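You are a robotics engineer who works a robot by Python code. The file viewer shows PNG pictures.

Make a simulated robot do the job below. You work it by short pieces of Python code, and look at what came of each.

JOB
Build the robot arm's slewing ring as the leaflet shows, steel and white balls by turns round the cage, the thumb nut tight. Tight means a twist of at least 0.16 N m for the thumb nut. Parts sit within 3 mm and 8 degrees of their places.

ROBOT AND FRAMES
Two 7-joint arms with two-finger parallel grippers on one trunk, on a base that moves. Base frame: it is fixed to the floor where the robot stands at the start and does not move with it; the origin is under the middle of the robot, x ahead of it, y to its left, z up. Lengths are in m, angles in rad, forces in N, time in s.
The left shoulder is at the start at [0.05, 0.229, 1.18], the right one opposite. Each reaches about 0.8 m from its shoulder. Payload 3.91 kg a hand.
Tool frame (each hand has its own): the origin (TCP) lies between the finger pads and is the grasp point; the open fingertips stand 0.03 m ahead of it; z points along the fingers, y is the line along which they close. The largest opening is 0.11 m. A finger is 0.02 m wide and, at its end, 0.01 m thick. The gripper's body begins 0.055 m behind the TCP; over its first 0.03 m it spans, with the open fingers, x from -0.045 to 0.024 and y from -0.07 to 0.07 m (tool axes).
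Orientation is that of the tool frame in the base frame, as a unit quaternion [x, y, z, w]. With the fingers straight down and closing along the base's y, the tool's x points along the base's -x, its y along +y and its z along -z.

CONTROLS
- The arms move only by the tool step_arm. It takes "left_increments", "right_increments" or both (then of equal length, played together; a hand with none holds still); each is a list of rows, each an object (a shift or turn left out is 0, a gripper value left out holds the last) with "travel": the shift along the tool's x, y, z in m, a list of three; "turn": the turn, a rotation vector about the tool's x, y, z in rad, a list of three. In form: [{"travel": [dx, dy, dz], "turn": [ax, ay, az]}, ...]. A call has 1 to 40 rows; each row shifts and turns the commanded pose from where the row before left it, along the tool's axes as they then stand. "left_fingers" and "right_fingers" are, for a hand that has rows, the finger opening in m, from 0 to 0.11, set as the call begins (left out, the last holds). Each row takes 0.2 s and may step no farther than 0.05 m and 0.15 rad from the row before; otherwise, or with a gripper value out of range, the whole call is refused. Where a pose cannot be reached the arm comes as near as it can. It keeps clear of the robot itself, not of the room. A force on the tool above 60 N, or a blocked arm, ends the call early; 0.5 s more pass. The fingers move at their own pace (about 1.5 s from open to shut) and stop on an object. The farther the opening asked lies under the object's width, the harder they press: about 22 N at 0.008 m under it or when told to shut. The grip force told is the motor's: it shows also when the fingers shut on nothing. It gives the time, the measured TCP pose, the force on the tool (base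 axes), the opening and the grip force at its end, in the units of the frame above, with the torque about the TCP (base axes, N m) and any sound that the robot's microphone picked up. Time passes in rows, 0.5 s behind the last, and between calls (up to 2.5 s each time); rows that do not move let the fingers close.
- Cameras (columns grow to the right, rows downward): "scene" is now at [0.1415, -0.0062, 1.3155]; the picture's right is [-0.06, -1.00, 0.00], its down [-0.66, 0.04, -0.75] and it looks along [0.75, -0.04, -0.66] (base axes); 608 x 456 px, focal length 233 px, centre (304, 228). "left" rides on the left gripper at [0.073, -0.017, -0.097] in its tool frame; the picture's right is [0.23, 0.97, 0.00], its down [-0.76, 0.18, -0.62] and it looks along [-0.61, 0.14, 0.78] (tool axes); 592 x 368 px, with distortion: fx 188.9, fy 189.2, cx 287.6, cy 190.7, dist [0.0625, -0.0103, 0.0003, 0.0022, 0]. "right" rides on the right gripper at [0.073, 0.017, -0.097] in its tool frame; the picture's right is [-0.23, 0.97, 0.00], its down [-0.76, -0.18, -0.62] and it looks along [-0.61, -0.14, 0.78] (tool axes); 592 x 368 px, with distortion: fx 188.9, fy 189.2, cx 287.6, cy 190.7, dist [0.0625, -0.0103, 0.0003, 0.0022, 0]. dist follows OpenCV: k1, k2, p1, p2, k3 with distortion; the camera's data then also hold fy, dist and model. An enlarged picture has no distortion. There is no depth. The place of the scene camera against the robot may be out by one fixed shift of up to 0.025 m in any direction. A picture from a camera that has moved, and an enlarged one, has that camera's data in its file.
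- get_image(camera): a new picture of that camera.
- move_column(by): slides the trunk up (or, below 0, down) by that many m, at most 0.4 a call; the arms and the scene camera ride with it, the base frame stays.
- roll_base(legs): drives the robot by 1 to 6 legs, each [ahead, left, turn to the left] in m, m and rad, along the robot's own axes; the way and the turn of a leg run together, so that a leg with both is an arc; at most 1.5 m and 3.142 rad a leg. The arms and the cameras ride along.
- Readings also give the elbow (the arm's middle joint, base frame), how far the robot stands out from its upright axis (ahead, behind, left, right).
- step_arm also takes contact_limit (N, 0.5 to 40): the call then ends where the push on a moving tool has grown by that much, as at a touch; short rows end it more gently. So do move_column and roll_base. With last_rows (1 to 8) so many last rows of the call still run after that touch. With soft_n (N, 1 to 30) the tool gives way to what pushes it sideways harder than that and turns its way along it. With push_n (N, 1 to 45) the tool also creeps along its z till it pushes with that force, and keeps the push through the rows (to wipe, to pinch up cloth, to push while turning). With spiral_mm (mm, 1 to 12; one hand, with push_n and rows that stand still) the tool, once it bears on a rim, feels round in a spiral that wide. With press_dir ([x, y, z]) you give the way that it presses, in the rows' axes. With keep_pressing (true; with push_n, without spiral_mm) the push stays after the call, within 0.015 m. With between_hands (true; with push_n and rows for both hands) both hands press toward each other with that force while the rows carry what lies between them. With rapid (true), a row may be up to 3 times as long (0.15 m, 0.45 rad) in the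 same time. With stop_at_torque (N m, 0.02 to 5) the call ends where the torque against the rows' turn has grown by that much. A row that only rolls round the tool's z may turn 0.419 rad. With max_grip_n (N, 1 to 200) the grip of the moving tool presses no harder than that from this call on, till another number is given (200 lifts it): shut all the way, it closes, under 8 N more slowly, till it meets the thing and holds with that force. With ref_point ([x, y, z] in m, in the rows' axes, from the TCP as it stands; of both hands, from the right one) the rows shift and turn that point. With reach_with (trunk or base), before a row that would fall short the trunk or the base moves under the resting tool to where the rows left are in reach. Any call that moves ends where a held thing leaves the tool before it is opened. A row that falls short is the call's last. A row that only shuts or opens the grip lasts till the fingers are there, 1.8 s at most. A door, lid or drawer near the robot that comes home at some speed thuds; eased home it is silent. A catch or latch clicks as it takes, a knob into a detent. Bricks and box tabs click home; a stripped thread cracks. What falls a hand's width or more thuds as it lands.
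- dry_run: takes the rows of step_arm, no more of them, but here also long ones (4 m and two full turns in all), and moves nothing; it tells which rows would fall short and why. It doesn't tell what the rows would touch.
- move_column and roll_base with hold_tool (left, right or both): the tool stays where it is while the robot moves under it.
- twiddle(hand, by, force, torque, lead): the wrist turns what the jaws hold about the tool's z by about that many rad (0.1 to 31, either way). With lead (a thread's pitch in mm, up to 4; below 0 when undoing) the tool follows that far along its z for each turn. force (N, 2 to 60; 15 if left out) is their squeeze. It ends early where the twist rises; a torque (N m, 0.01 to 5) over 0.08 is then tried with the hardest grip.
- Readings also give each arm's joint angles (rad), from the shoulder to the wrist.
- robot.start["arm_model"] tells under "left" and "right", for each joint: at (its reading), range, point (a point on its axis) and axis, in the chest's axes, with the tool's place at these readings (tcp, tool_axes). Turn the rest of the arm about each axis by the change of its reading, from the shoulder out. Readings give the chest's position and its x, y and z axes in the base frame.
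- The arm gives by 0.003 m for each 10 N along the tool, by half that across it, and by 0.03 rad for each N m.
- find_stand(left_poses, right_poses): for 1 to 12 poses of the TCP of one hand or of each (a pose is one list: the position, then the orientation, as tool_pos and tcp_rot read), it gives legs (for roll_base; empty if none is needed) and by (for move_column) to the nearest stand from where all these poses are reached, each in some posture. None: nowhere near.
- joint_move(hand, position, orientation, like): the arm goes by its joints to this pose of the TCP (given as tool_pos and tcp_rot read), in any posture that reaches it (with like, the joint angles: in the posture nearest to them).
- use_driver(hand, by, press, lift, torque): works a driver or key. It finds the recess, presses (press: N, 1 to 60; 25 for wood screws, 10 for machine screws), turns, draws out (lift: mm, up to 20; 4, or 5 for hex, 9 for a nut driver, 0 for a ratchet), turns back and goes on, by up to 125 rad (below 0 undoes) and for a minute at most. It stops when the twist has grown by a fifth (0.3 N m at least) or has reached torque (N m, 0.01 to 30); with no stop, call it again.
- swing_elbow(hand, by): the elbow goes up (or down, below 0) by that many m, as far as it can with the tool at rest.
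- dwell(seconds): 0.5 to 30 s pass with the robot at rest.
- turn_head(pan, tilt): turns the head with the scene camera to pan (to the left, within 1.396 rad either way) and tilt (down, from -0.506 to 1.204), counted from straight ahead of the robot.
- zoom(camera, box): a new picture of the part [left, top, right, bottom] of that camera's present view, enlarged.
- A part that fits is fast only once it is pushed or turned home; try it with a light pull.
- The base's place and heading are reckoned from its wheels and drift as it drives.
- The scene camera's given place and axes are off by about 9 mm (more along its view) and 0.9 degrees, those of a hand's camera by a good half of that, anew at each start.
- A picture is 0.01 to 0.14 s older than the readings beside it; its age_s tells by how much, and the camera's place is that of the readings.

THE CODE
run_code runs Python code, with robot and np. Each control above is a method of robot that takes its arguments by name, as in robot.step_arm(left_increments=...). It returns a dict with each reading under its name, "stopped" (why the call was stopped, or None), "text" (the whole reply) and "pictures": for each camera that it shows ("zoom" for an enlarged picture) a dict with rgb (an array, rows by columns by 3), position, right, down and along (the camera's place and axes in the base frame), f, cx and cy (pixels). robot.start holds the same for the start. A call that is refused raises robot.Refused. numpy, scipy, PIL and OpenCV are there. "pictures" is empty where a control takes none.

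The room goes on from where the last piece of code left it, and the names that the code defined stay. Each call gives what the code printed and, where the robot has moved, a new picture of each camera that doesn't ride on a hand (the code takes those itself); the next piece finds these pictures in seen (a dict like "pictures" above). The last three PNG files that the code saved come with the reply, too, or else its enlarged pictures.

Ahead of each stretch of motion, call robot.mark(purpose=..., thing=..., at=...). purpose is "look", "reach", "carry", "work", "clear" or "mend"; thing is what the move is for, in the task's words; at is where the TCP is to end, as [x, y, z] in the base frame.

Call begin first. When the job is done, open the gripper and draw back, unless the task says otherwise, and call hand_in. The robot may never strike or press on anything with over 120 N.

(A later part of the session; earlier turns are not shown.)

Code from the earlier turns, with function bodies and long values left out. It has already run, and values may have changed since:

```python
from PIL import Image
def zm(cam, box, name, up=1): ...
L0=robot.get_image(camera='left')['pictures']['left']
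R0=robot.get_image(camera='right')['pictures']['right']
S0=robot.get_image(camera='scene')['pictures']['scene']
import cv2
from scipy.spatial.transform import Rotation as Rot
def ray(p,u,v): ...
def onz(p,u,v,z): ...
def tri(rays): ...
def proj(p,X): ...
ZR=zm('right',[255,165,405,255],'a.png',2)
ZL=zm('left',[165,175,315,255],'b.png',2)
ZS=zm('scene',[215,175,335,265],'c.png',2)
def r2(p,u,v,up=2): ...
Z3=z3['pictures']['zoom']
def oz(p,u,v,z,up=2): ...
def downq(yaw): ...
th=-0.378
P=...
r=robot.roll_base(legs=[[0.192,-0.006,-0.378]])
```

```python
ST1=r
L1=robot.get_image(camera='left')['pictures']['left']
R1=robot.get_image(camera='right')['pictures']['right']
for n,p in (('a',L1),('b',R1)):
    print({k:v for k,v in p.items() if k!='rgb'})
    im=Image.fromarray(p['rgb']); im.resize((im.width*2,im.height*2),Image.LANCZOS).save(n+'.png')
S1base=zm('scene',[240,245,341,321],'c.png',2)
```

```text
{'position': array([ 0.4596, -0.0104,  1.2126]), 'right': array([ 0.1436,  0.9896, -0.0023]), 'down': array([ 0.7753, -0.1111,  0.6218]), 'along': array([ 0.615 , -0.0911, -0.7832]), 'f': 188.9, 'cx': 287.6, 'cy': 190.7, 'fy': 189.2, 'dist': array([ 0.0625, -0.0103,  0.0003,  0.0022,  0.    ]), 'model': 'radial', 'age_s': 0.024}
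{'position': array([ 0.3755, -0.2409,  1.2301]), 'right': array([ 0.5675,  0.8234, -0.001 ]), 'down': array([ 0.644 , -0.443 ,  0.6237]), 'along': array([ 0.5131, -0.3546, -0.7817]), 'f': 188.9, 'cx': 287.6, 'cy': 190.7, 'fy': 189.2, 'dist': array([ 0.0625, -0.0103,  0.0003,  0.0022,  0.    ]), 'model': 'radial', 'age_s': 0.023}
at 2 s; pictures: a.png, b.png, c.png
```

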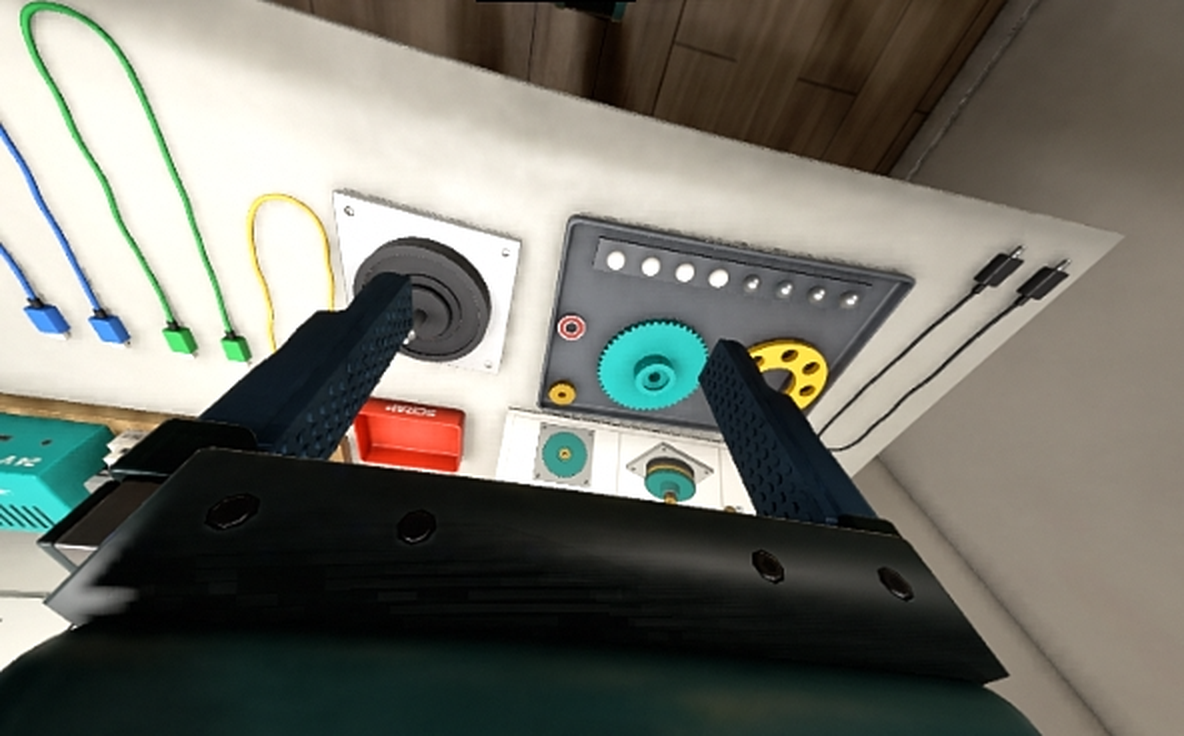

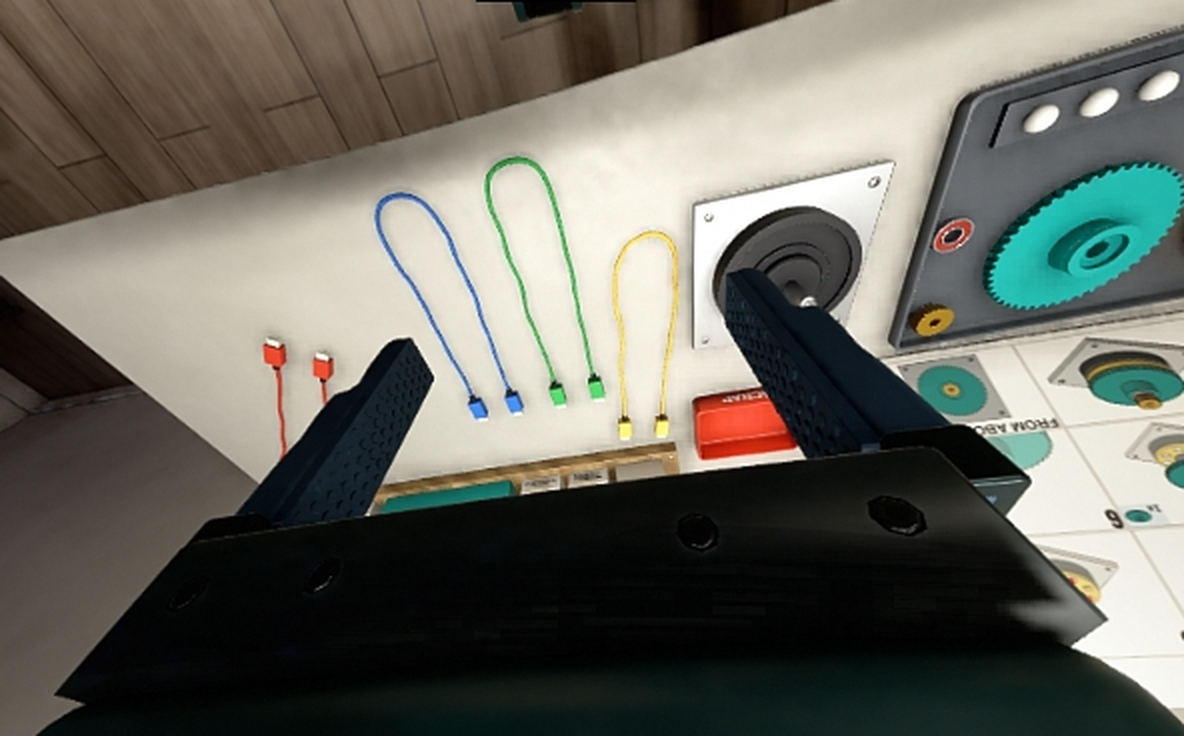

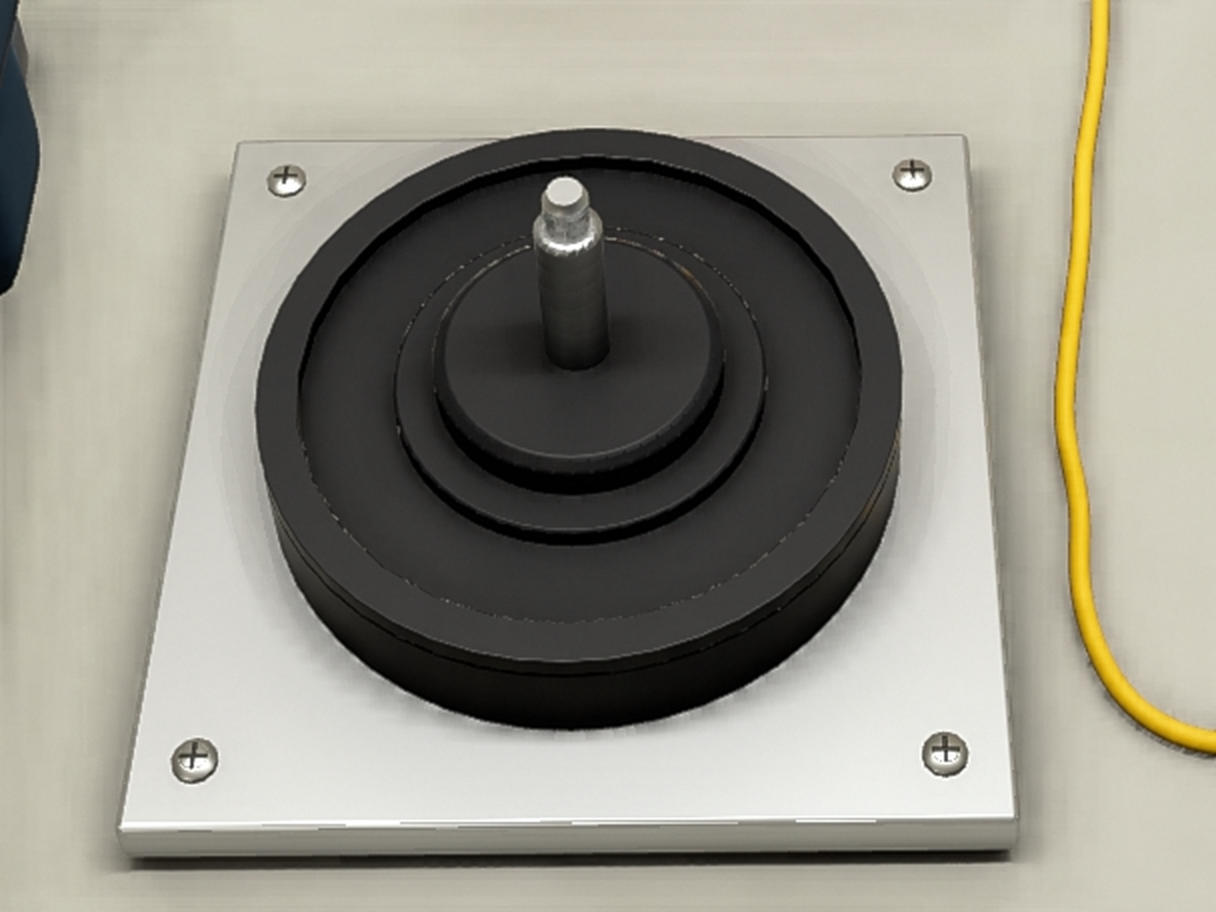

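```python
S1cage=zm('scene',[70,252,171,328],'a.png',2)
S1gear=zm('scene',[140,245,251,335],'b.png',2)
L1tray=zm('left',[265,100,445,212],'c.png',2)
```

```text
at 2 s; pictures: a.png, b.png, c.png
```

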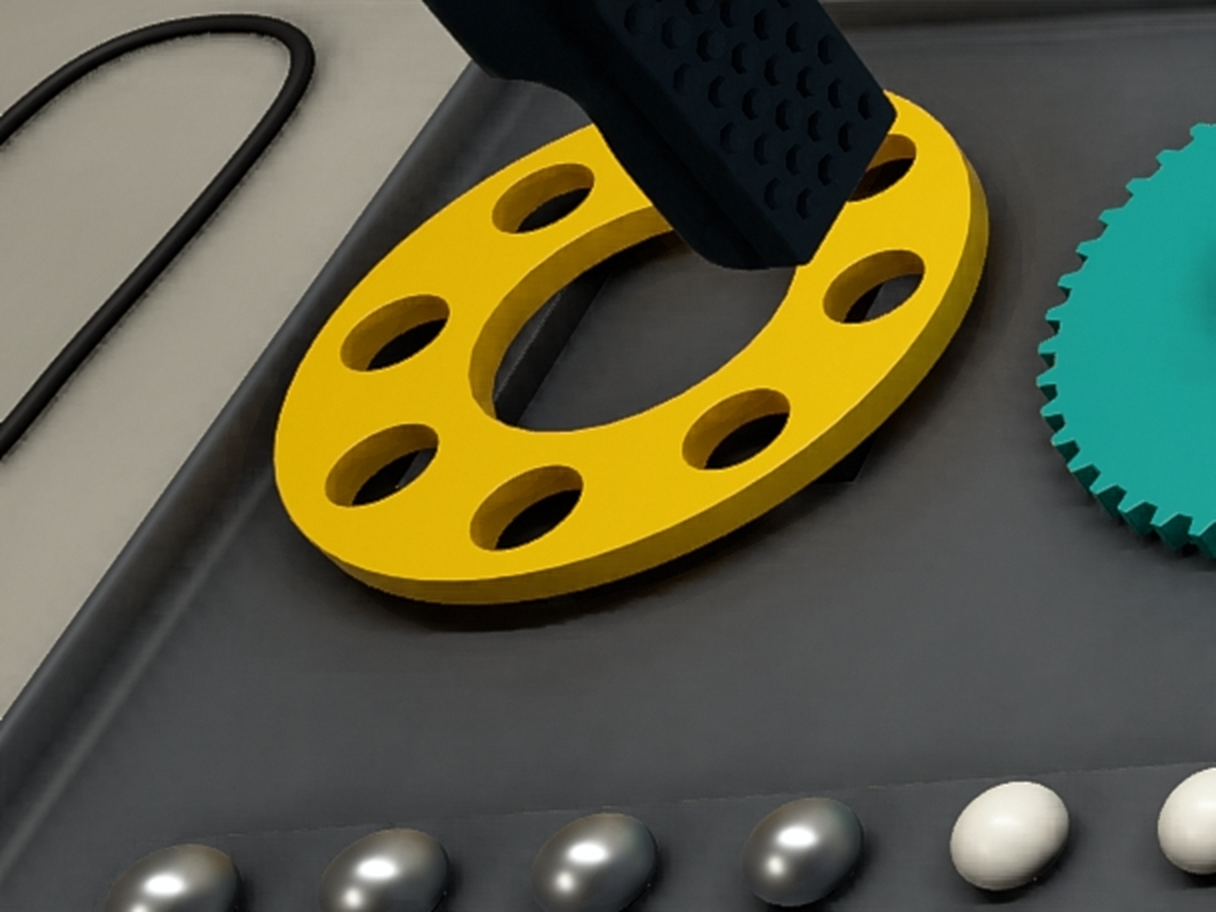

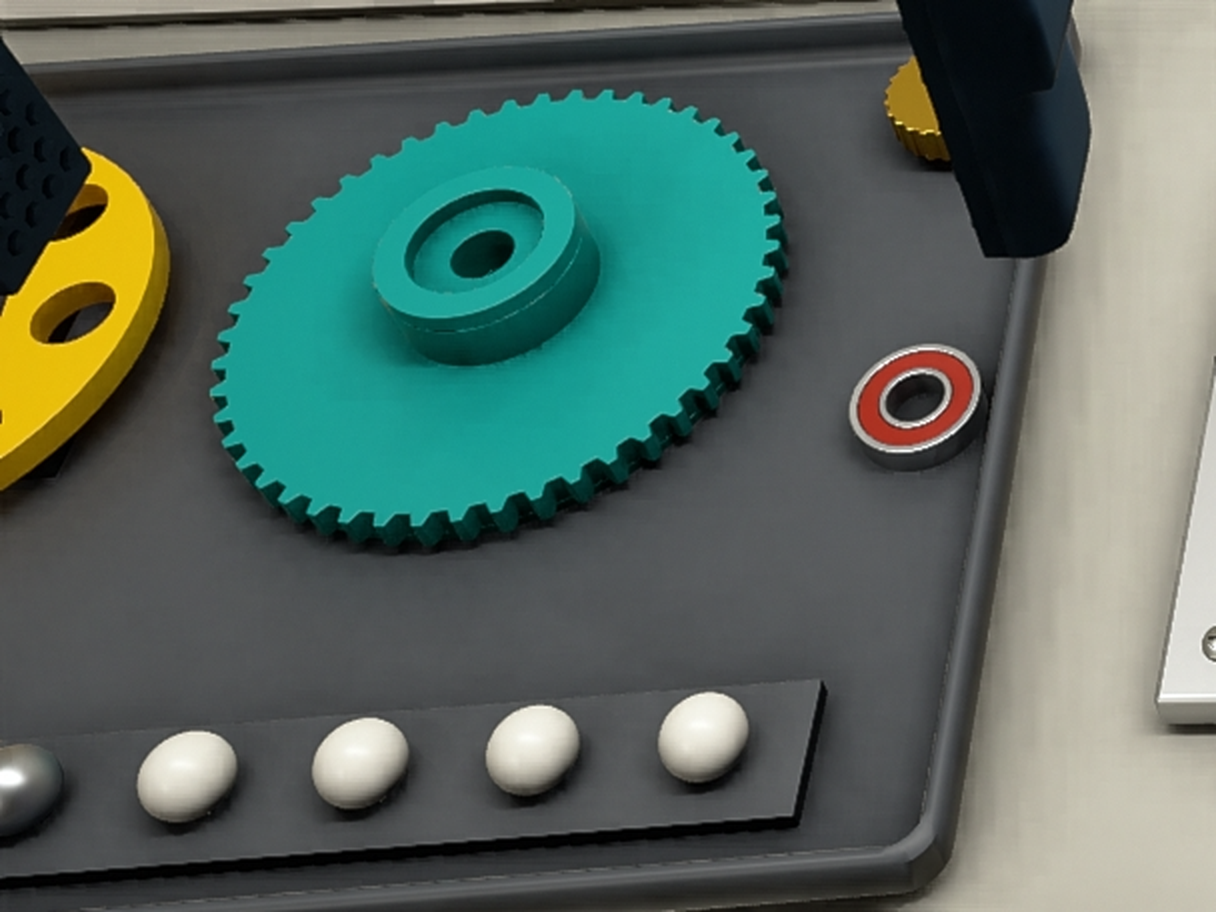

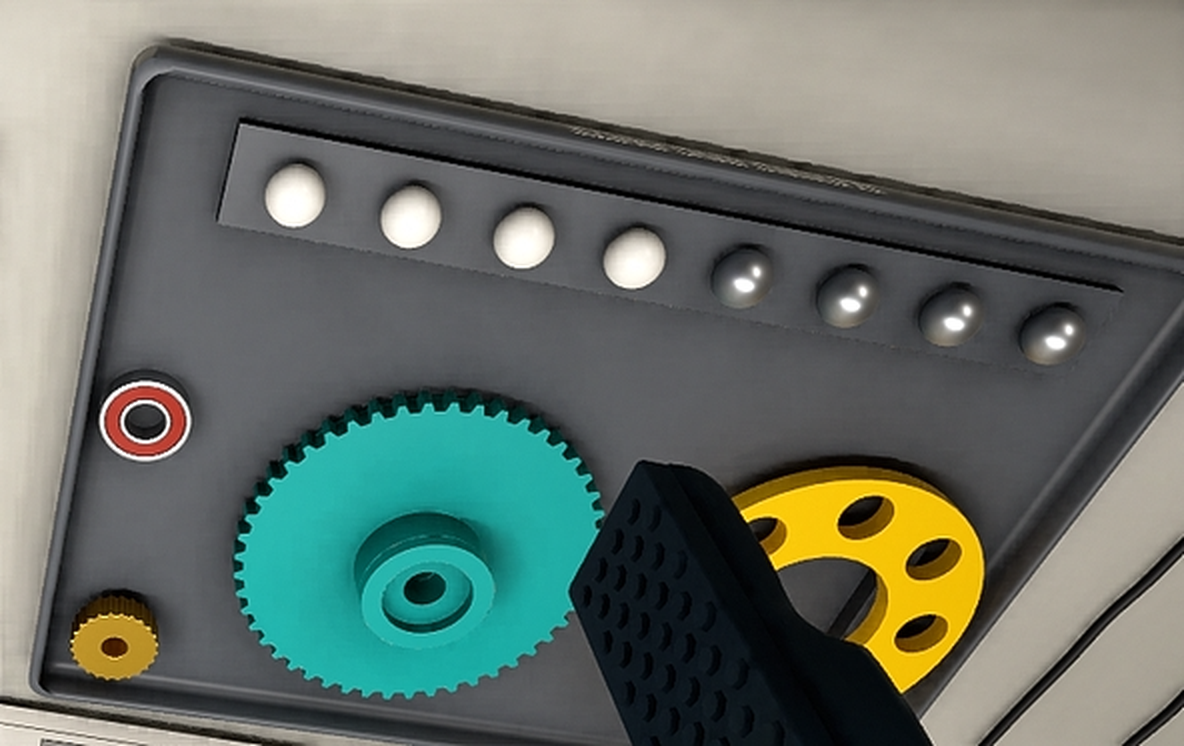

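```python
L1base=zm('left',[140,88,310,194],'a.png',2)
R1base=zm('right',[320,72,490,178],'b.png',2)
R1tray=zm('right',[420,30,592,180],'c.png',2)
for p in (L1base,R1base,R1tray,L1tray,S1cage,S1gear,S1base): print({k:v for k,v in p.items() if k!='rgb'},p['rgb'].shape)
```

```text
{'position': array([ 0.4596, -0.0104,  1.2126]), 'right': array([ 0.1436,  0.9896, -0.0023]), 'down': array([ 0.7753, -0.1111,  0.6218]), 'along': array([ 0.615 , -0.0911, -0.7832]), 'f': 673.7, 'cx': 512.1, 'cy': 360.4, 'age_s': 0.024} (373, 592, 3)
{'position': array([ 0.3755, -0.2409,  1.2301]), 'right': array([ 0.5675,  0.8234, -0.001 ]), 'down': array([ 0.644 , -0.443 ,  0.6237]), 'along': array([ 0.5131, -0.3546, -0.7817]), 'f': 679.5, 'cx': -104.2, 'cy': 416.4, 'age_s': 0.023} (373, 592, 3)
{'position': array([ 0.3755, -0.2409,  1.2301]), 'right': array([ 0.5675,  0.8234, -0.001 ]), 'down': array([ 0.644 , -0.443 ,  0.6237]), 'along': array([ 0.5131, -0.3546, -0.7817]), 'f': 497.1, 'cx': -165.2, 'cy': 399.0, 'age_s': 0.023} (373, 592, 3)
{'position': array([ 0.4596, -0.0104,  1.2126]), 'right': array([ 0.1436,  0.9896, -0.0023]), 'down': array([ 0.7753, -0.1111,  0.6218]), 'along': array([ 0.615 , -0.0911, -0.7832]), 'f': 637.3, 'cx': 79.2, 'cy': 301.4, 'age_s': 0.024} (373, 592, 3)
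{'position': array([ 0.3115, -0.0986,  1.3154]), 'right': array([-0.4167, -0.909 , -0.0002]), 'down': array([-0.6019,  0.2761, -0.7493]), 'along': array([ 0.6812, -0.3122, -0.6622]), 'f': 1396.9, 'cx': 1405.0, 'cy': -144.0, 'age_s': 0.034} (456, 608, 3)
{'position': array([ 0.3115, -0.0986,  1.3154]), 'right': array([-0.4167, -0.909 , -0.0002]), 'down': array([-0.6019,  0.2761, -0.7493]), 'along': array([ 0.6812, -0.3122, -0.6622]), 'f': 1179.6, 'cx': 853.7, 'cy': -86.1, 'age_s': 0.034} (456, 608, 3)
{'position': array([ 0.3115, -0.0986,  1.3154]), 'right': array([-0.4167, -0.909 , -0.0002]), 'down': array([-0.6019,  0.2761, -0.7493]), 'along': array([ 0.6812, -0.3122, -0.6622]), 'f': 1396.9, 'cx': 385.0, 'cy': -102.0, 'age_s': 0.034} (456, 608, 3)
at 2 s; pictures: a.png, b.png, c.png
```

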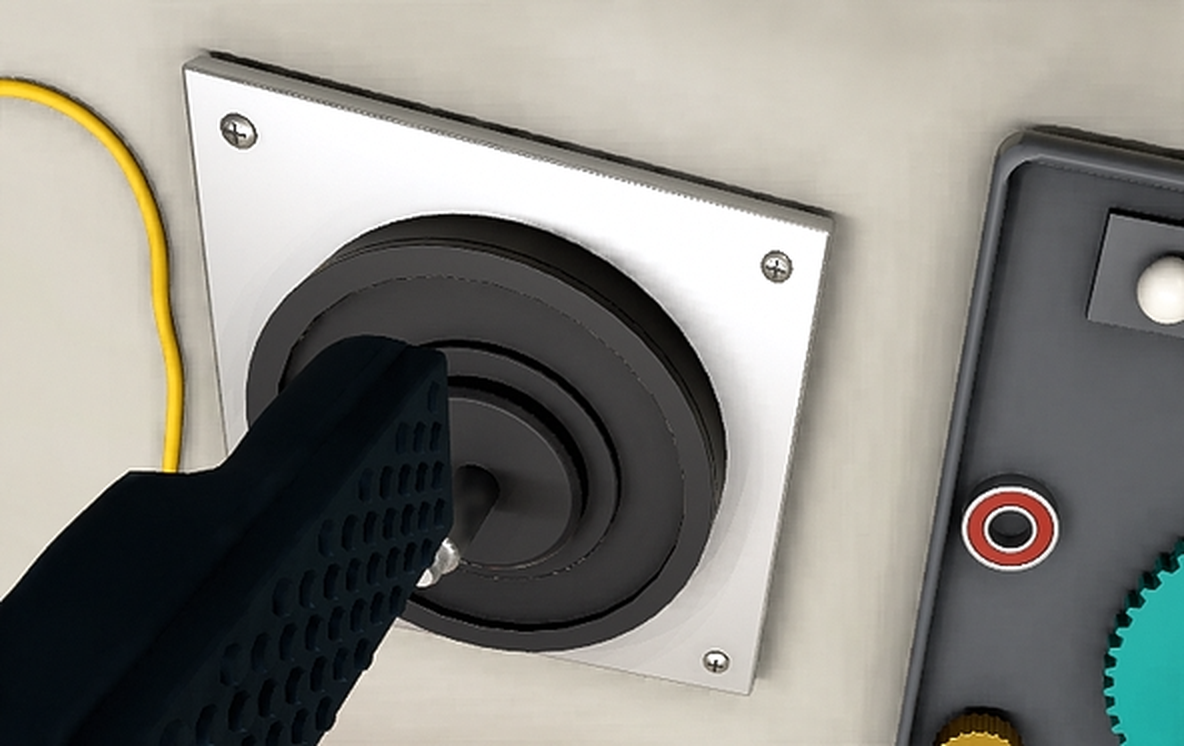

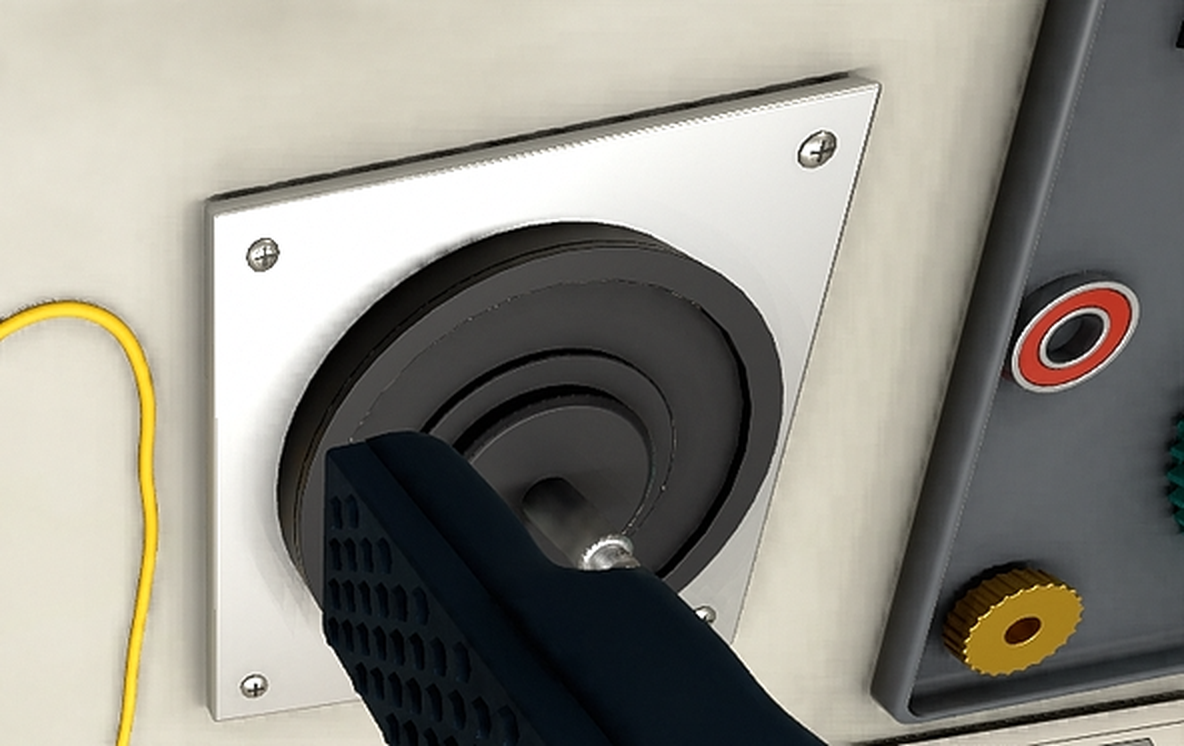

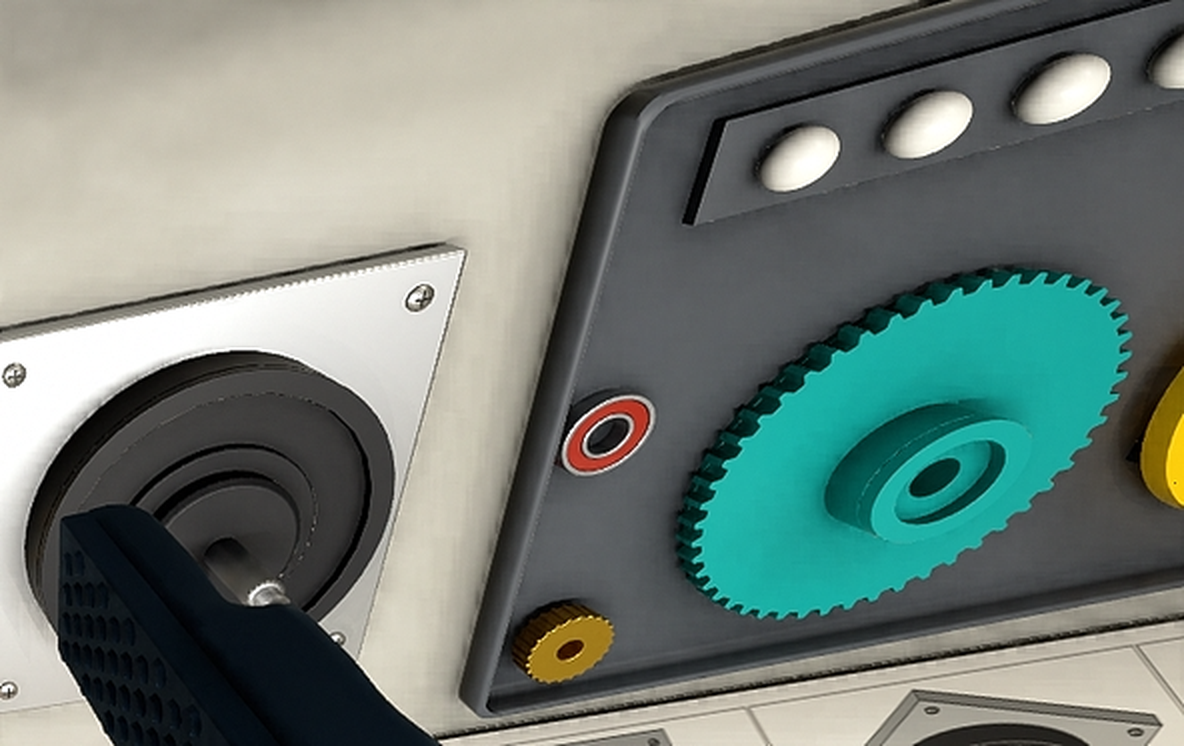

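```python
for i in range(3):
    g=robot.get_image(camera='left')
    print(g.keys()); print(g['text'][:600]); print(g['pictures']['left']['position'],g['pictures']['left']['along'])
print(ST1['left_tcp_rot'],ST1['left_tool_pos'],ST1['left_joint angles'])
for side,p in (('left',L1),('right',R1)):
    Rt=Rot.from_quat(ST1[side+'_tcp_rot']).as_matrix()
    print(Rt.T@(p['position']-ST1[side+'_tool_pos']),Rt.T@p['right'],Rt.T@p['down'],Rt.T@p['along'])
for side,p in (('left',L0),('right',R0)):
    Rt=Rot.from_quat(robot.start[side+'_tcp_rot']).as_matrix()
    print(Rt.T@(p['position']-robot.start[side+'_tool_pos']),Rt.T@p['right'],Rt.T@p['down'],Rt.T@p['along'])
```

```text
dict_keys(['stopped', 'text', 'taken', 'pictures'])
taken
[ 0.4596 -0.0104  1.2126] [ 0.615  -0.0911 -0.7832]
dict_keys(['stopped', 'text', 'taken', 'pictures'])
taken
[ 0.4596 -0.0104  1.2126] [ 0.615  -0.0911 -0.7832]
dict_keys(['stopped', 'text', 'taken', 'pictures'])
taken
[ 0.4596 -0.0104  1.2126] [ 0.615  -0.0911 -0.7832]
[0.185, 0.983, -0.001, 0.0] [0.5323, -0.0221, 1.1136] [1.71, 0.777, -1.251, 2.215, -1.23, 1.836, -1.639]
[ 0.0719 -0.0157 -0.099 ] [0.226  0.9741 0.0003] [-0.7629  0.1771 -0.6219] [-0.6058  0.1402  0.7832]
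[ 0.0737  0.0161 -0.097 ] [-0.2252  0.9743  0.001 ] [-0.7617 -0.1753 -0.6237] [-0.6075 -0.1412  0.7817]
[ 0.0745 -0.0165 -0.0973] [0.2288 0.9735 0.0004] [-0.7623  0.1792 -0.622 ] [-0.6055  0.142   0.783 ]
[ 0.0733  0.0181 -0.0966] [-0.2271  0.9739 -0.0015] [-0.7608 -0.1783 -0.6241] [-0.608  -0.1405  0.7813]
at 2 s; pictures: none, as the robot has not moved
```

```python
from scipy.optimize import least_squares
OBS=[]  # (pic, cam, view, name, u, v, sigma)
def add(p,cam,view,d,up=2,s=0.5):
    for k,(u,v) in d.items(): OBS.append((p,cam,view,k,u/up,v/up,s))
add(ZR,'right',0,dict(w1=(916,294),w2=(1019,304),bear=(748,452),sNR=(175,226),sNL=(586,290),sFR=(120,508),sFL=(473,555),tip=(344,581)))
add(ZL,'left',0,dict(w1=(291,302),w2=(396,342),w3=(496,381),w4=(591,419),s1=(683,454),s2=(770,487),s3=(853,519),s4=(933,550),bear=(141,408)))
add(ZS,'scene',0,dict(w1=(849,601),w2=(736,577),w3=(625,553),w4=(516,531),s1=(411,509),s2=(307,487),bear=(1020,452),nut=(1076,262),hub=(741,266),cA=(283,314),cB=(391,304),cC=(466,256),cF=(298,173),cG=(222,217),cH=(213,276)))
add(Z3,'scene',0,dict(sNR=(351,389),sNL=(103,324),sFR=(379,233),sFL=(160,185)),up=1,s=1)
add(S1base,'scene',1,dict(sFL=(286,180),sFR=(912,175),sNL=(195,761),sNR=(945,754),tip=(564,191)))
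add(S1gear,'scene',1,dict(w1=(703,737),w2=(533,750),w3=(361,763),w4=(187,776),bear=(916,398),hub=(475,241)))
add(S1cage,'scene',1,dict(w4=(1009,836),s1=(803,852),cA=(527,507),cB=(736,429),cC=(874,286),cF=(543,198),cG=(395,332),cH=(382,465)))
add(L1tray,'left',1,dict(w1=(295,195),w2=(411,216),w3=(524,236),w4=(634,257),s1=(741,277),s2=(846,297),s3=(950,316),s4=(1051,335),bear=(145,421),nut=(115,647),hub=(428,596),cA=(866,517),cH=(934,559),cG=(921,632)))
add(L1base,'left',1,dict(sNR=(238,132),sNL=(776,266),sFL=(715,662),bear=(1010,529)))
add(R1base,'right',1,dict(sNR=(263,255),sNL=(818,149),sFR=(254,687),bear=(1075,336),nut=(1022,630)))
add(R1tray,'right',1,dict(w1=(799,158),w2=(927,124),w3=(1062,89),bear=(609,435),nut=(570,651),hub=(951,479)))
CAMS=['left','right','scene']
LEVEL=[['w1','w2','w3','w4','s1','s2','s3','s4'],['sNR','sNL','sFR','sFL'],['cA','cB','cC','cF','cG','cH']]
EXTRA=[]
def corr(p,m,dv=None,st=None):
    Rc=np.c_[p['right'],p['down'],p['along']]
    U,_,Vt=np.linalg.svd(Rc); Rc=U@Vt
    pos=p['position']+Rc@m[3:6]; Rc=Rc@Rot.from_rotvec(m[:3]).as_matrix()
    if dv is not None:
        pos=pos+dv[3:]; Rc=Rot.from_rotvec(dv[:3]).as_matrix()@Rc
    if st is not None:
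        Rz=Rot.from_euler('z',st[2]).as_matrix(); pos=Rz@pos+[st[0],st[1],0]; Rc=Rz@Rc
    q=dict(p); q.update(position=pos,right=Rc[:,0],down=Rc[:,1],along=Rc[:,2]); return q
def BA(verbose=True):
    global MOUNT,PT,DV,ST0,COV
    names=sorted({o[3] for o in OBS}); views=sorted({(o[1],o[2]) for o in OBS})
    X0=[]
    for n in names:
        rs=[ray(o[0],o[4],o[5]) for o in OBS if o[3]==n]
        if 'PT' in globals() and n in PT: X0.append(PT[n])
        else:
            o,d=rs[-1]; X0.append(o+d*(0.89-o[2])/d[2])
    nv=len(views); groups={}
    for o in OBS: groups.setdefault(id(o[0]),[]).append(o)
    def unpack(x):
        return {c:x[6*i:6*i+6] for i,c in enumerate(CAMS)},x[18:21],{v:x[21+6*i:27+6*i] for i,v in enumerate(views)},{n:x[21+6*nv+3*i:24+6*nv+3*i] for i,n in enumerate(names)}
    def res(x):
        M,st,dv,P=unpack(x); r=[]
        for g in groups.values():
            p,c,v=g[0][:3]
            q=corr(p,M[c],dv[(c,v)],st if v==0 else None)
            uv=proj(q,np.array([P[o[3]] for o in g]))
            r+=list(((uv-[[o[4],o[5]] for o in g])/np.array([[o[6]] for o in g])).ravel())
        for c in CAMS:
            r+=list(M[c][:3]/(0.012 if c=='scene' else 0.006))+list(M[c][3:]/(0.018 if c=='scene' else 0.0035))
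        r+=list(st/[0.01,0.01,0.01])
        for v in views: r+=list(dv[v][:3]/0.0015)+list(dv[v][3:]/0.0006)
        for lv in LEVEL:
            zz=np.array([P[n][2] for n in lv if n in P]); r+=list((zz-zz.mean())/0.0001)
        for f in EXTRA: r+=list(f(M,dv,P))
        return np.array(r)
    x0=np.r_[np.zeros(21+6*nv),np.ravel(X0)]
    s=least_squares(res,x0,x_scale=0.001,loss='soft_l1',f_scale=2.)
    MOUNT,ST0,DV,PT=unpack(s.x)
    C=np.linalg.inv(s.jac.T@s.jac); sd=unpack(np.sqrt(np.diag(C)))
    if verbose:
        print('cost',s.cost,'n',len(s.fun),'stand0',ST0)
        for c in CAMS: print(c,MOUNT[c],sd[0][c])
        for n in names: print(n,PT[n],sd[3][n])
    i=0
    for g in groups.values():
        for o in g:
            e=s.fun[i:i+2]*o[6]; i+=2
            if np.linalg.norm(e)>3*o[6]: print('big',o[1:4],e)
def cal(p,cam,view=None): return corr(p,MOUNT[cam],DV.get((cam,view)),ST0 if view==0 else None)
def ray(p,u,v):
    if 'dist' in p and p['dist'] is not None:
        K=np.array([[p['f'],0,p['cx']],[0,p.get('fy',p['f']),p['cy']],[0,0,1.]])
        x,y=cv2.undistortPoints(np.array([[[u,v]]],float),K,np.array(p['dist']))[0,0]
    else:
        x=(u-p['cx'])/p['f']; y=(v-p['cy'])/p.get('fy',p['f'])
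    d=x*p['right']+y*p['down']+p['along']
    return np.array(p['position']),d/np.linalg.norm(d)
def oz(p,u,v,z,up=2): return onz(p,u/up,v/up,z)
def r2(p,u,v,up=2): return ray(p,u/up,v/up)
BA()
```

```text
cost 29.036815531248976 n 243 stand0 [-0.0005  0.001   0.003 ]
left [-0.0051  0.0027  0.0127 -0.0003 -0.0009 -0.0014] [0.003  0.0036 0.0043 0.0033 0.0026 0.0026]
right [ 0.006  -0.0068 -0.0079  0.0006  0.0009  0.0014] [0.0029 0.0039 0.0044 0.0032 0.0027 0.0026]
scene [-0.0137 -0.0129 -0.0041 -0.0152  0.0044 -0.0042] [0.0029 0.0042 0.0039 0.0027 0.0028 0.0037]
bear [ 0.6537 -0.0418  0.878 ] [0.0054 0.0033 0.0071]
cA [0.7187 0.1767 0.8863] [0.0067 0.0065 0.007 ]
cB [0.7218 0.1447 0.8863] [0.0068 0.006  0.007 ]
cC [0.7464 0.1242 0.8863] [0.0072 0.0057 0.007 ]
cF [0.7957 0.1839 0.8863] [0.0081 0.0068 0.007 ]
cG [0.7712 0.2044 0.8863] [0.0077 0.0071 0.007 ]
cH [0.7392 0.2015 0.8863] [0.0071 0.007  0.007 ]
hub [0.7172 0.0376 0.9002] [0.0065 0.0043 0.0067]
nut [ 0.7353 -0.0654  0.8853] [0.0068 0.0032 0.007 ]
s1 [0.6322 0.1294 0.882 ] [0.0052 0.0056 0.007 ]
s2 [0.6429 0.1593 0.882 ] [0.0054 0.0061 0.007 ]
s3 [0.6535 0.1894 0.882 ] [0.0056 0.0067 0.007 ]
s4 [0.6642 0.2196 0.882 ] [0.0059 0.0072 0.007 ]
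sFL [ 0.6853 -0.1381  0.8793] [0.0059 0.0029 0.007 ]
sFR [ 0.635  -0.2536  0.8793] [0.0051 0.0037 0.007 ]
sNL [ 0.5697 -0.0876  0.8793] [0.0041 0.0028 0.007 ]
sNR [ 0.5194 -0.2033  0.8793] [0.0034 0.003  0.007 ]
tip [ 0.6055 -0.1715  0.9471] [0.0047 0.0029 0.0059]
w1 [0.5898 0.0087 0.882 ] [0.0044 0.0037 0.007 ]
w2 [0.6004 0.0388 0.882 ] [0.0046 0.0042 0.007 ]
w3 [0.6111 0.069  0.882 ] [0.0048 0.0046 0.007 ]
w4 [0.6217 0.0993 0.882 ] [0.005  0.0051 0.007 ]
at 2 s; pictures: none, as the robot has not moved
```

```python
def fitcirc(P):
    P=np.array(P)[:,:2]; A=np.c_[2*P,np.ones(len(P))]; s=np.linalg.lstsq(A,(P**2).sum(1),rcond=None)[0]
    r=np.sqrt(s[2]+s[0]**2+s[1]**2); return s[:2],r,np.std(np.linalg.norm(P-s[:2],axis=1))
q=cal(S1cage,'scene',1); zc=PT['cA'][2]
print('holes',fitcirc([PT[k] for k in ('cA','cB','cC','cF','cG','cH')]))
print('outer',fitcirc([oz(q,u,v,zc) for u,v in [(275,452),(298,373),(400,243),(500,172),(590,126),(940,122),(972,190),(950,280),(850,400),(700,512),(560,566),(440,581),(340,560),(292,515)]]))
print('inner',fitcirc([oz(q,u,v,zc) for u,v in [(470,370),(500,305),(580,238),(650,208),(792,275),(750,345),(650,410),(560,432),(490,415)]]))
print('hole',fitcirc([oz(q,u,v,zc) for u,v in [(471,530),(490,495),(555,466),(582,485),(560,525),(500,549)]]))
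C=fitcirc([PT[k] for k in ('cA','cB','cC','cF','cG','cH')])[0]
def fit_rz(views,c,z0):
    def res(x):
        return [np.linalg.norm(oz(q,u,v,x[0])[:2]-c)-x[1] for q,uvs in views for u,v in uvs]
    s=least_squares(res,[z0,0.03],x_scale=0.001); return s.x,np.std(s.fun)
for u,v in [(470,604),(600,580),(750,508),(900,388)]:
    zs=np.linspace(0.87,0.886,161); rr=[np.linalg.norm(oz(q,u,v,z)[:2]-C) for z in zs]; print('bottom z',zs[np.argmin(np.abs(np.array(rr)-0.057))])
qb=cal(S1base,'scene',1); qr=cal(ZR,'right',0)
B=np.mean([PT[k] for k in ('sFL','sFR','sNL','sNR')],axis=0); print('B',B)
print('rim outer',fit_rz([(qb,[(257,410),(590,128),(902,385),(570,661),(330,230),(840,230),(350,590),(810,580)])],B[:2],0.9))
print('rim inner',fit_rz([(qb,[(300,390),(590,156),(861,380),(570,623),(400,215),(780,222),(383,573),(775,560)])],B[:2],0.9))
print('inner step',fit_rz([(qb,[(395,380),(767,375),(578,530),(620,228),(470,265),(690,498),(450,487)])],B[:2],0.9))
print('boss out',fit_rz([(qb,[(434,360),(726,352),(580,475),(620,238),(490,250)])],B[:2],0.9))
print('boss top',fit_rz([(qb,[(445,350),(712,345),(580,458),(480,425),(680,420)])],B[:2],0.9))
print('post foot',fit_rz([(qb,[(546,345),(609,345),(578,369)])],B[:2],0.9))
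print('post shoulder',fit_rz([(qb,[(533,233),(603,233),(568,262)])],B[:2],0.94))
print('tip',fit_rz([(qb,[(547,191),(581,191),(564,177),(564,205)])],B[:2],0.94))
```

```text
holes (array([0.7587, 0.1643]), np.float64(0.04192025143229898), np.float64(7.956441134901565e-05))
outer (array([0.7588, 0.1643]), np.float64(0.055701877916688194), np.float64(0.0005149403877025525))
inner (array([0.7583, 0.1642]), np.float64(0.026228523143788908), np.float64(0.0001427092235586453))
hole (array([0.7186, 0.1766]), np.float64(0.008342137127688826), np.float64(0.00014015671020842005))
bottom z 0.8807
bottom z 0.8812
bottom z 0.8825000000000001
bottom z 0.8826
B [ 0.6024 -0.1706  0.8793]
rim outer (array([0.9005, 0.0579]), np.float64(0.0006114646548503717))
rim inner (array([0.8998, 0.0508]), np.float64(0.0006557898233016265))
inner step (array([0.9007, 0.033 ]), np.float64(0.00047295508357474364))
boss out (array([0.908 , 0.0264]), np.float64(0.000900641469356693))
boss top (array([0.9083, 0.0237]), np.float64(0.0003865228134783556))
post foot (array([0.9092, 0.0056]), np.float64(6.498169289969244e-06))
post shoulder (array([0.9397, 0.006 ]), np.float64(3.622307431639346e-05))
tip (array([0.9511, 0.0029]), np.float64(0.00010075965169725156))
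at 2 s; pictures: none, as the robot has not moved
```

```python
L1fa=zm('left',[90,120,250,240],'a.png',2)
L1fb=zm('left',[320,155,480,275],'b.png',2)
S1f=zm('scene',[85,180,255,290],'c.png',2)
```

```text
at 2 s; pictures: a.png, b.png, c.png
```

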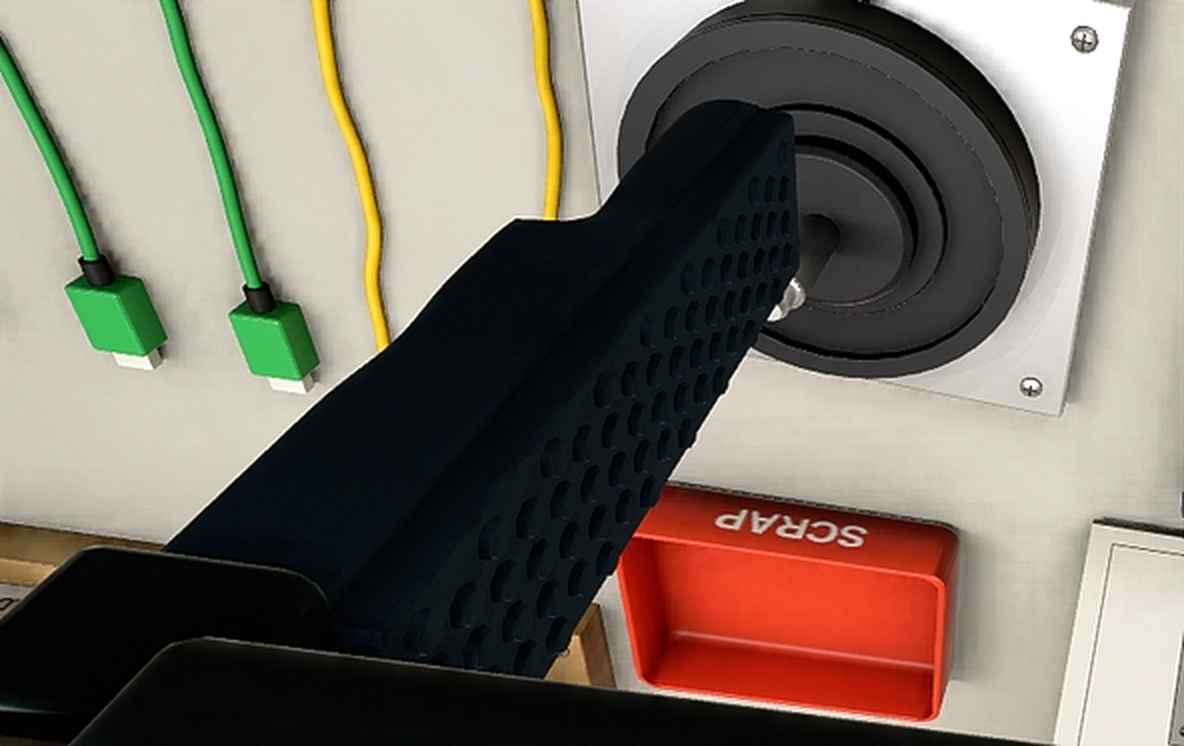

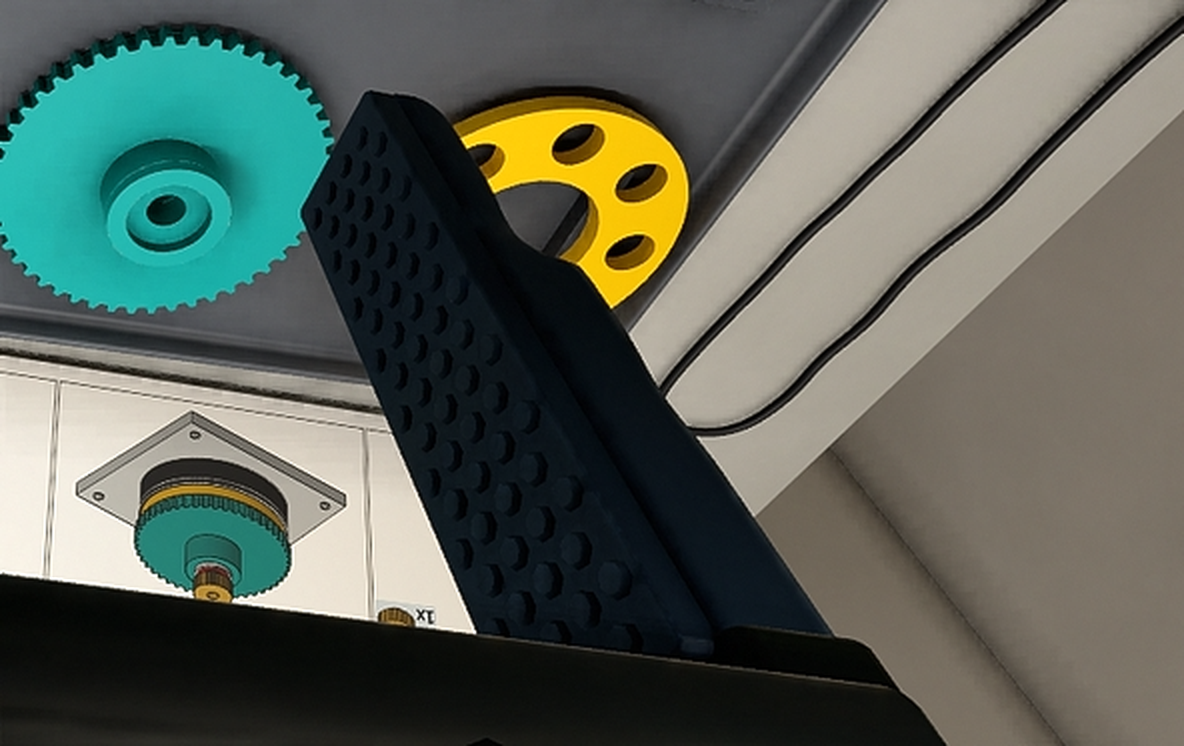

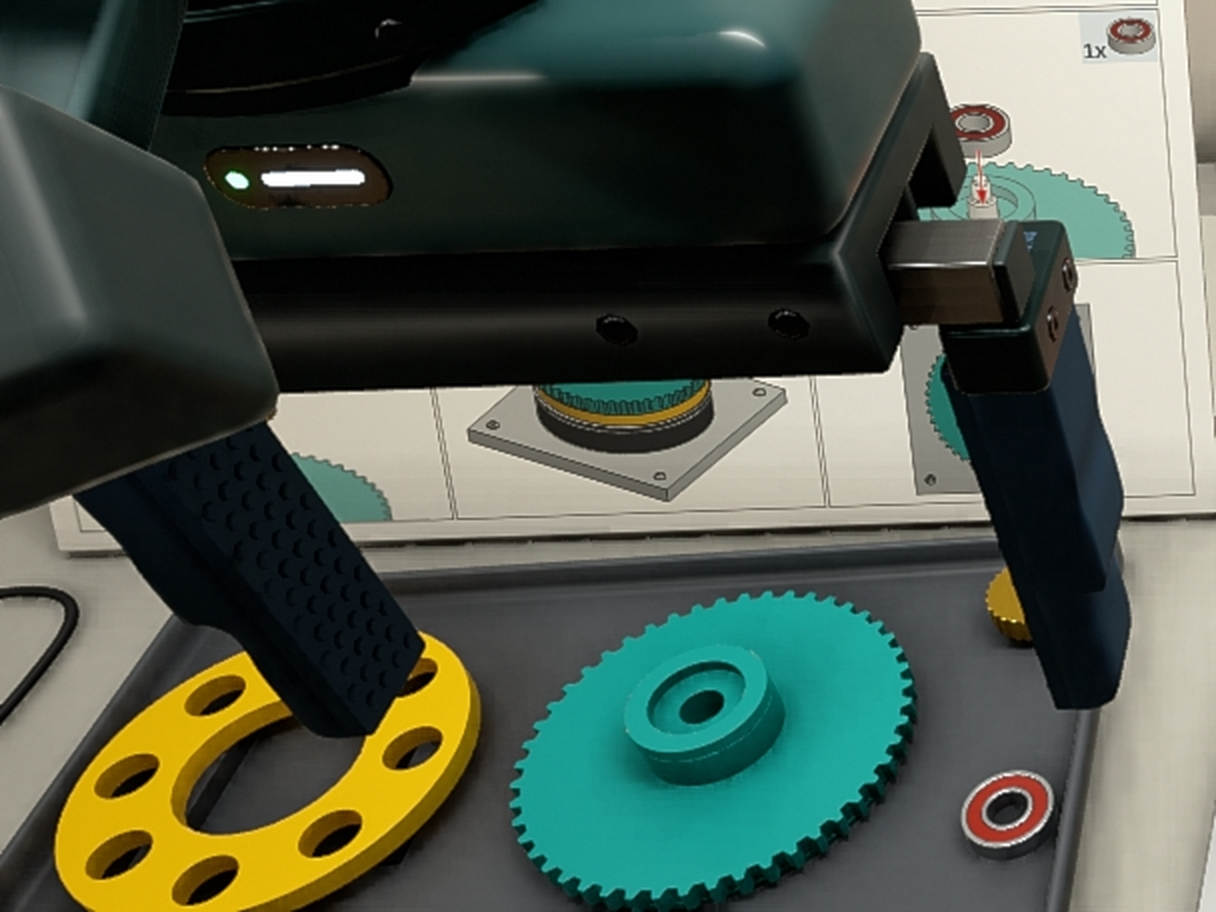

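```python
NOM=dict(position=np.array([0.0732,-0.017,-0.0972]),right=np.array([0.2270,0.9739,0.]),down=np.array([-0.7619,0.1775,-0.6229]),along=np.array([-0.6066,0.1414,0.7823]))
def intool(p,m=None):
    q=dict(p); q.update(NOM); return corr(q,MOUNT['left'] if m is None else m)
def onplane(p,u,v,ax,val,up=2):
    o,d=r2(p,u,v,up); return o+d*(val-o[ax])/d[ax]
for m in (np.zeros(6),MOUNT['left']):
    for p,uv in ((L1fa,(793,113)),(L1fa,(799,268)),(L1fb,(369,92)),(L1fb,(301,213))):
        print(onplane(intool(p,m),*uv,2,0.03))
    print()
qa=intool(L1fa)
print('outer profile',[onplane(qa,u,v,0,0.008) for u,v in [(720,100),(680,120),(600,210),(517,220),(435,297),(385,350),(300,415),(165,550)]])
qs=cal(S1f,'scene',1)
Rt=Rot.from_quat(ST1['left_tcp_rot']).as_matrix(); tp=np.array(ST1['left_tool_pos'])
def totool(q,Rt,tp):
    q=dict(q); q['position']=Rt.T@(q['position']-tp)
    for k in ('right','down','along'): q[k]=Rt.T@q[k]
    return q
qt=totool(qs,Rt,tp)
print([onplane(qt,u,v,2,0.03) for u,v in [(372,736),(425,650),(1057,708)]])
print([onplane(qt,u,v,0,0.008) for u,v in [(1100,708),(1105,590),(1075,480),(1045,392),(320,735),(232,635),(185,622),(125,555)]])
```

```text
[ 0.0072 -0.0604  0.03  ]
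[-0.0133 -0.0604  0.03  ]
[0.008  0.0564 0.03  ]
[-0.0119  0.0562  0.03  ]

[ 0.0085 -0.0604  0.03  ]
[-0.0121 -0.0605  0.03  ]
[0.0076 0.0575 0.03  ]
[-0.0125  0.0571  0.03  ]

outer profile [array([ 0.008 , -0.0685,  0.0306]), array([ 0.008 , -0.0703,  0.0243]), array([ 0.008 , -0.0699,  0.0041]), array([ 0.008 , -0.0753,  0.    ]), array([ 0.008 , -0.0754, -0.0132]), array([ 0.008 , -0.0751, -0.0208]), array([ 0.008 , -0.076 , -0.0294]), array([ 0.008 , -0.0756, -0.0432])]
[array([0.0026, 0.0611, 0.03  ]), array([-0.0161,  0.0608,  0.03  ]), array([ 0.0027, -0.0548,  0.03  ])]
[array([ 0.008 , -0.0642,  0.0237]), array([ 0.008 , -0.0707, -0.0057]), array([ 0.008 , -0.071 , -0.0299]), array([ 0.008 , -0.0705, -0.0471]), array([0.008 , 0.0633, 0.0223]), array([ 0.008 ,  0.0638, -0.0032]), array([ 0.008 ,  0.0691, -0.0066]), array([ 0.008 ,  0.0693, -0.0217])]
at 2 s; pictures: none, as the robot has not moved
```

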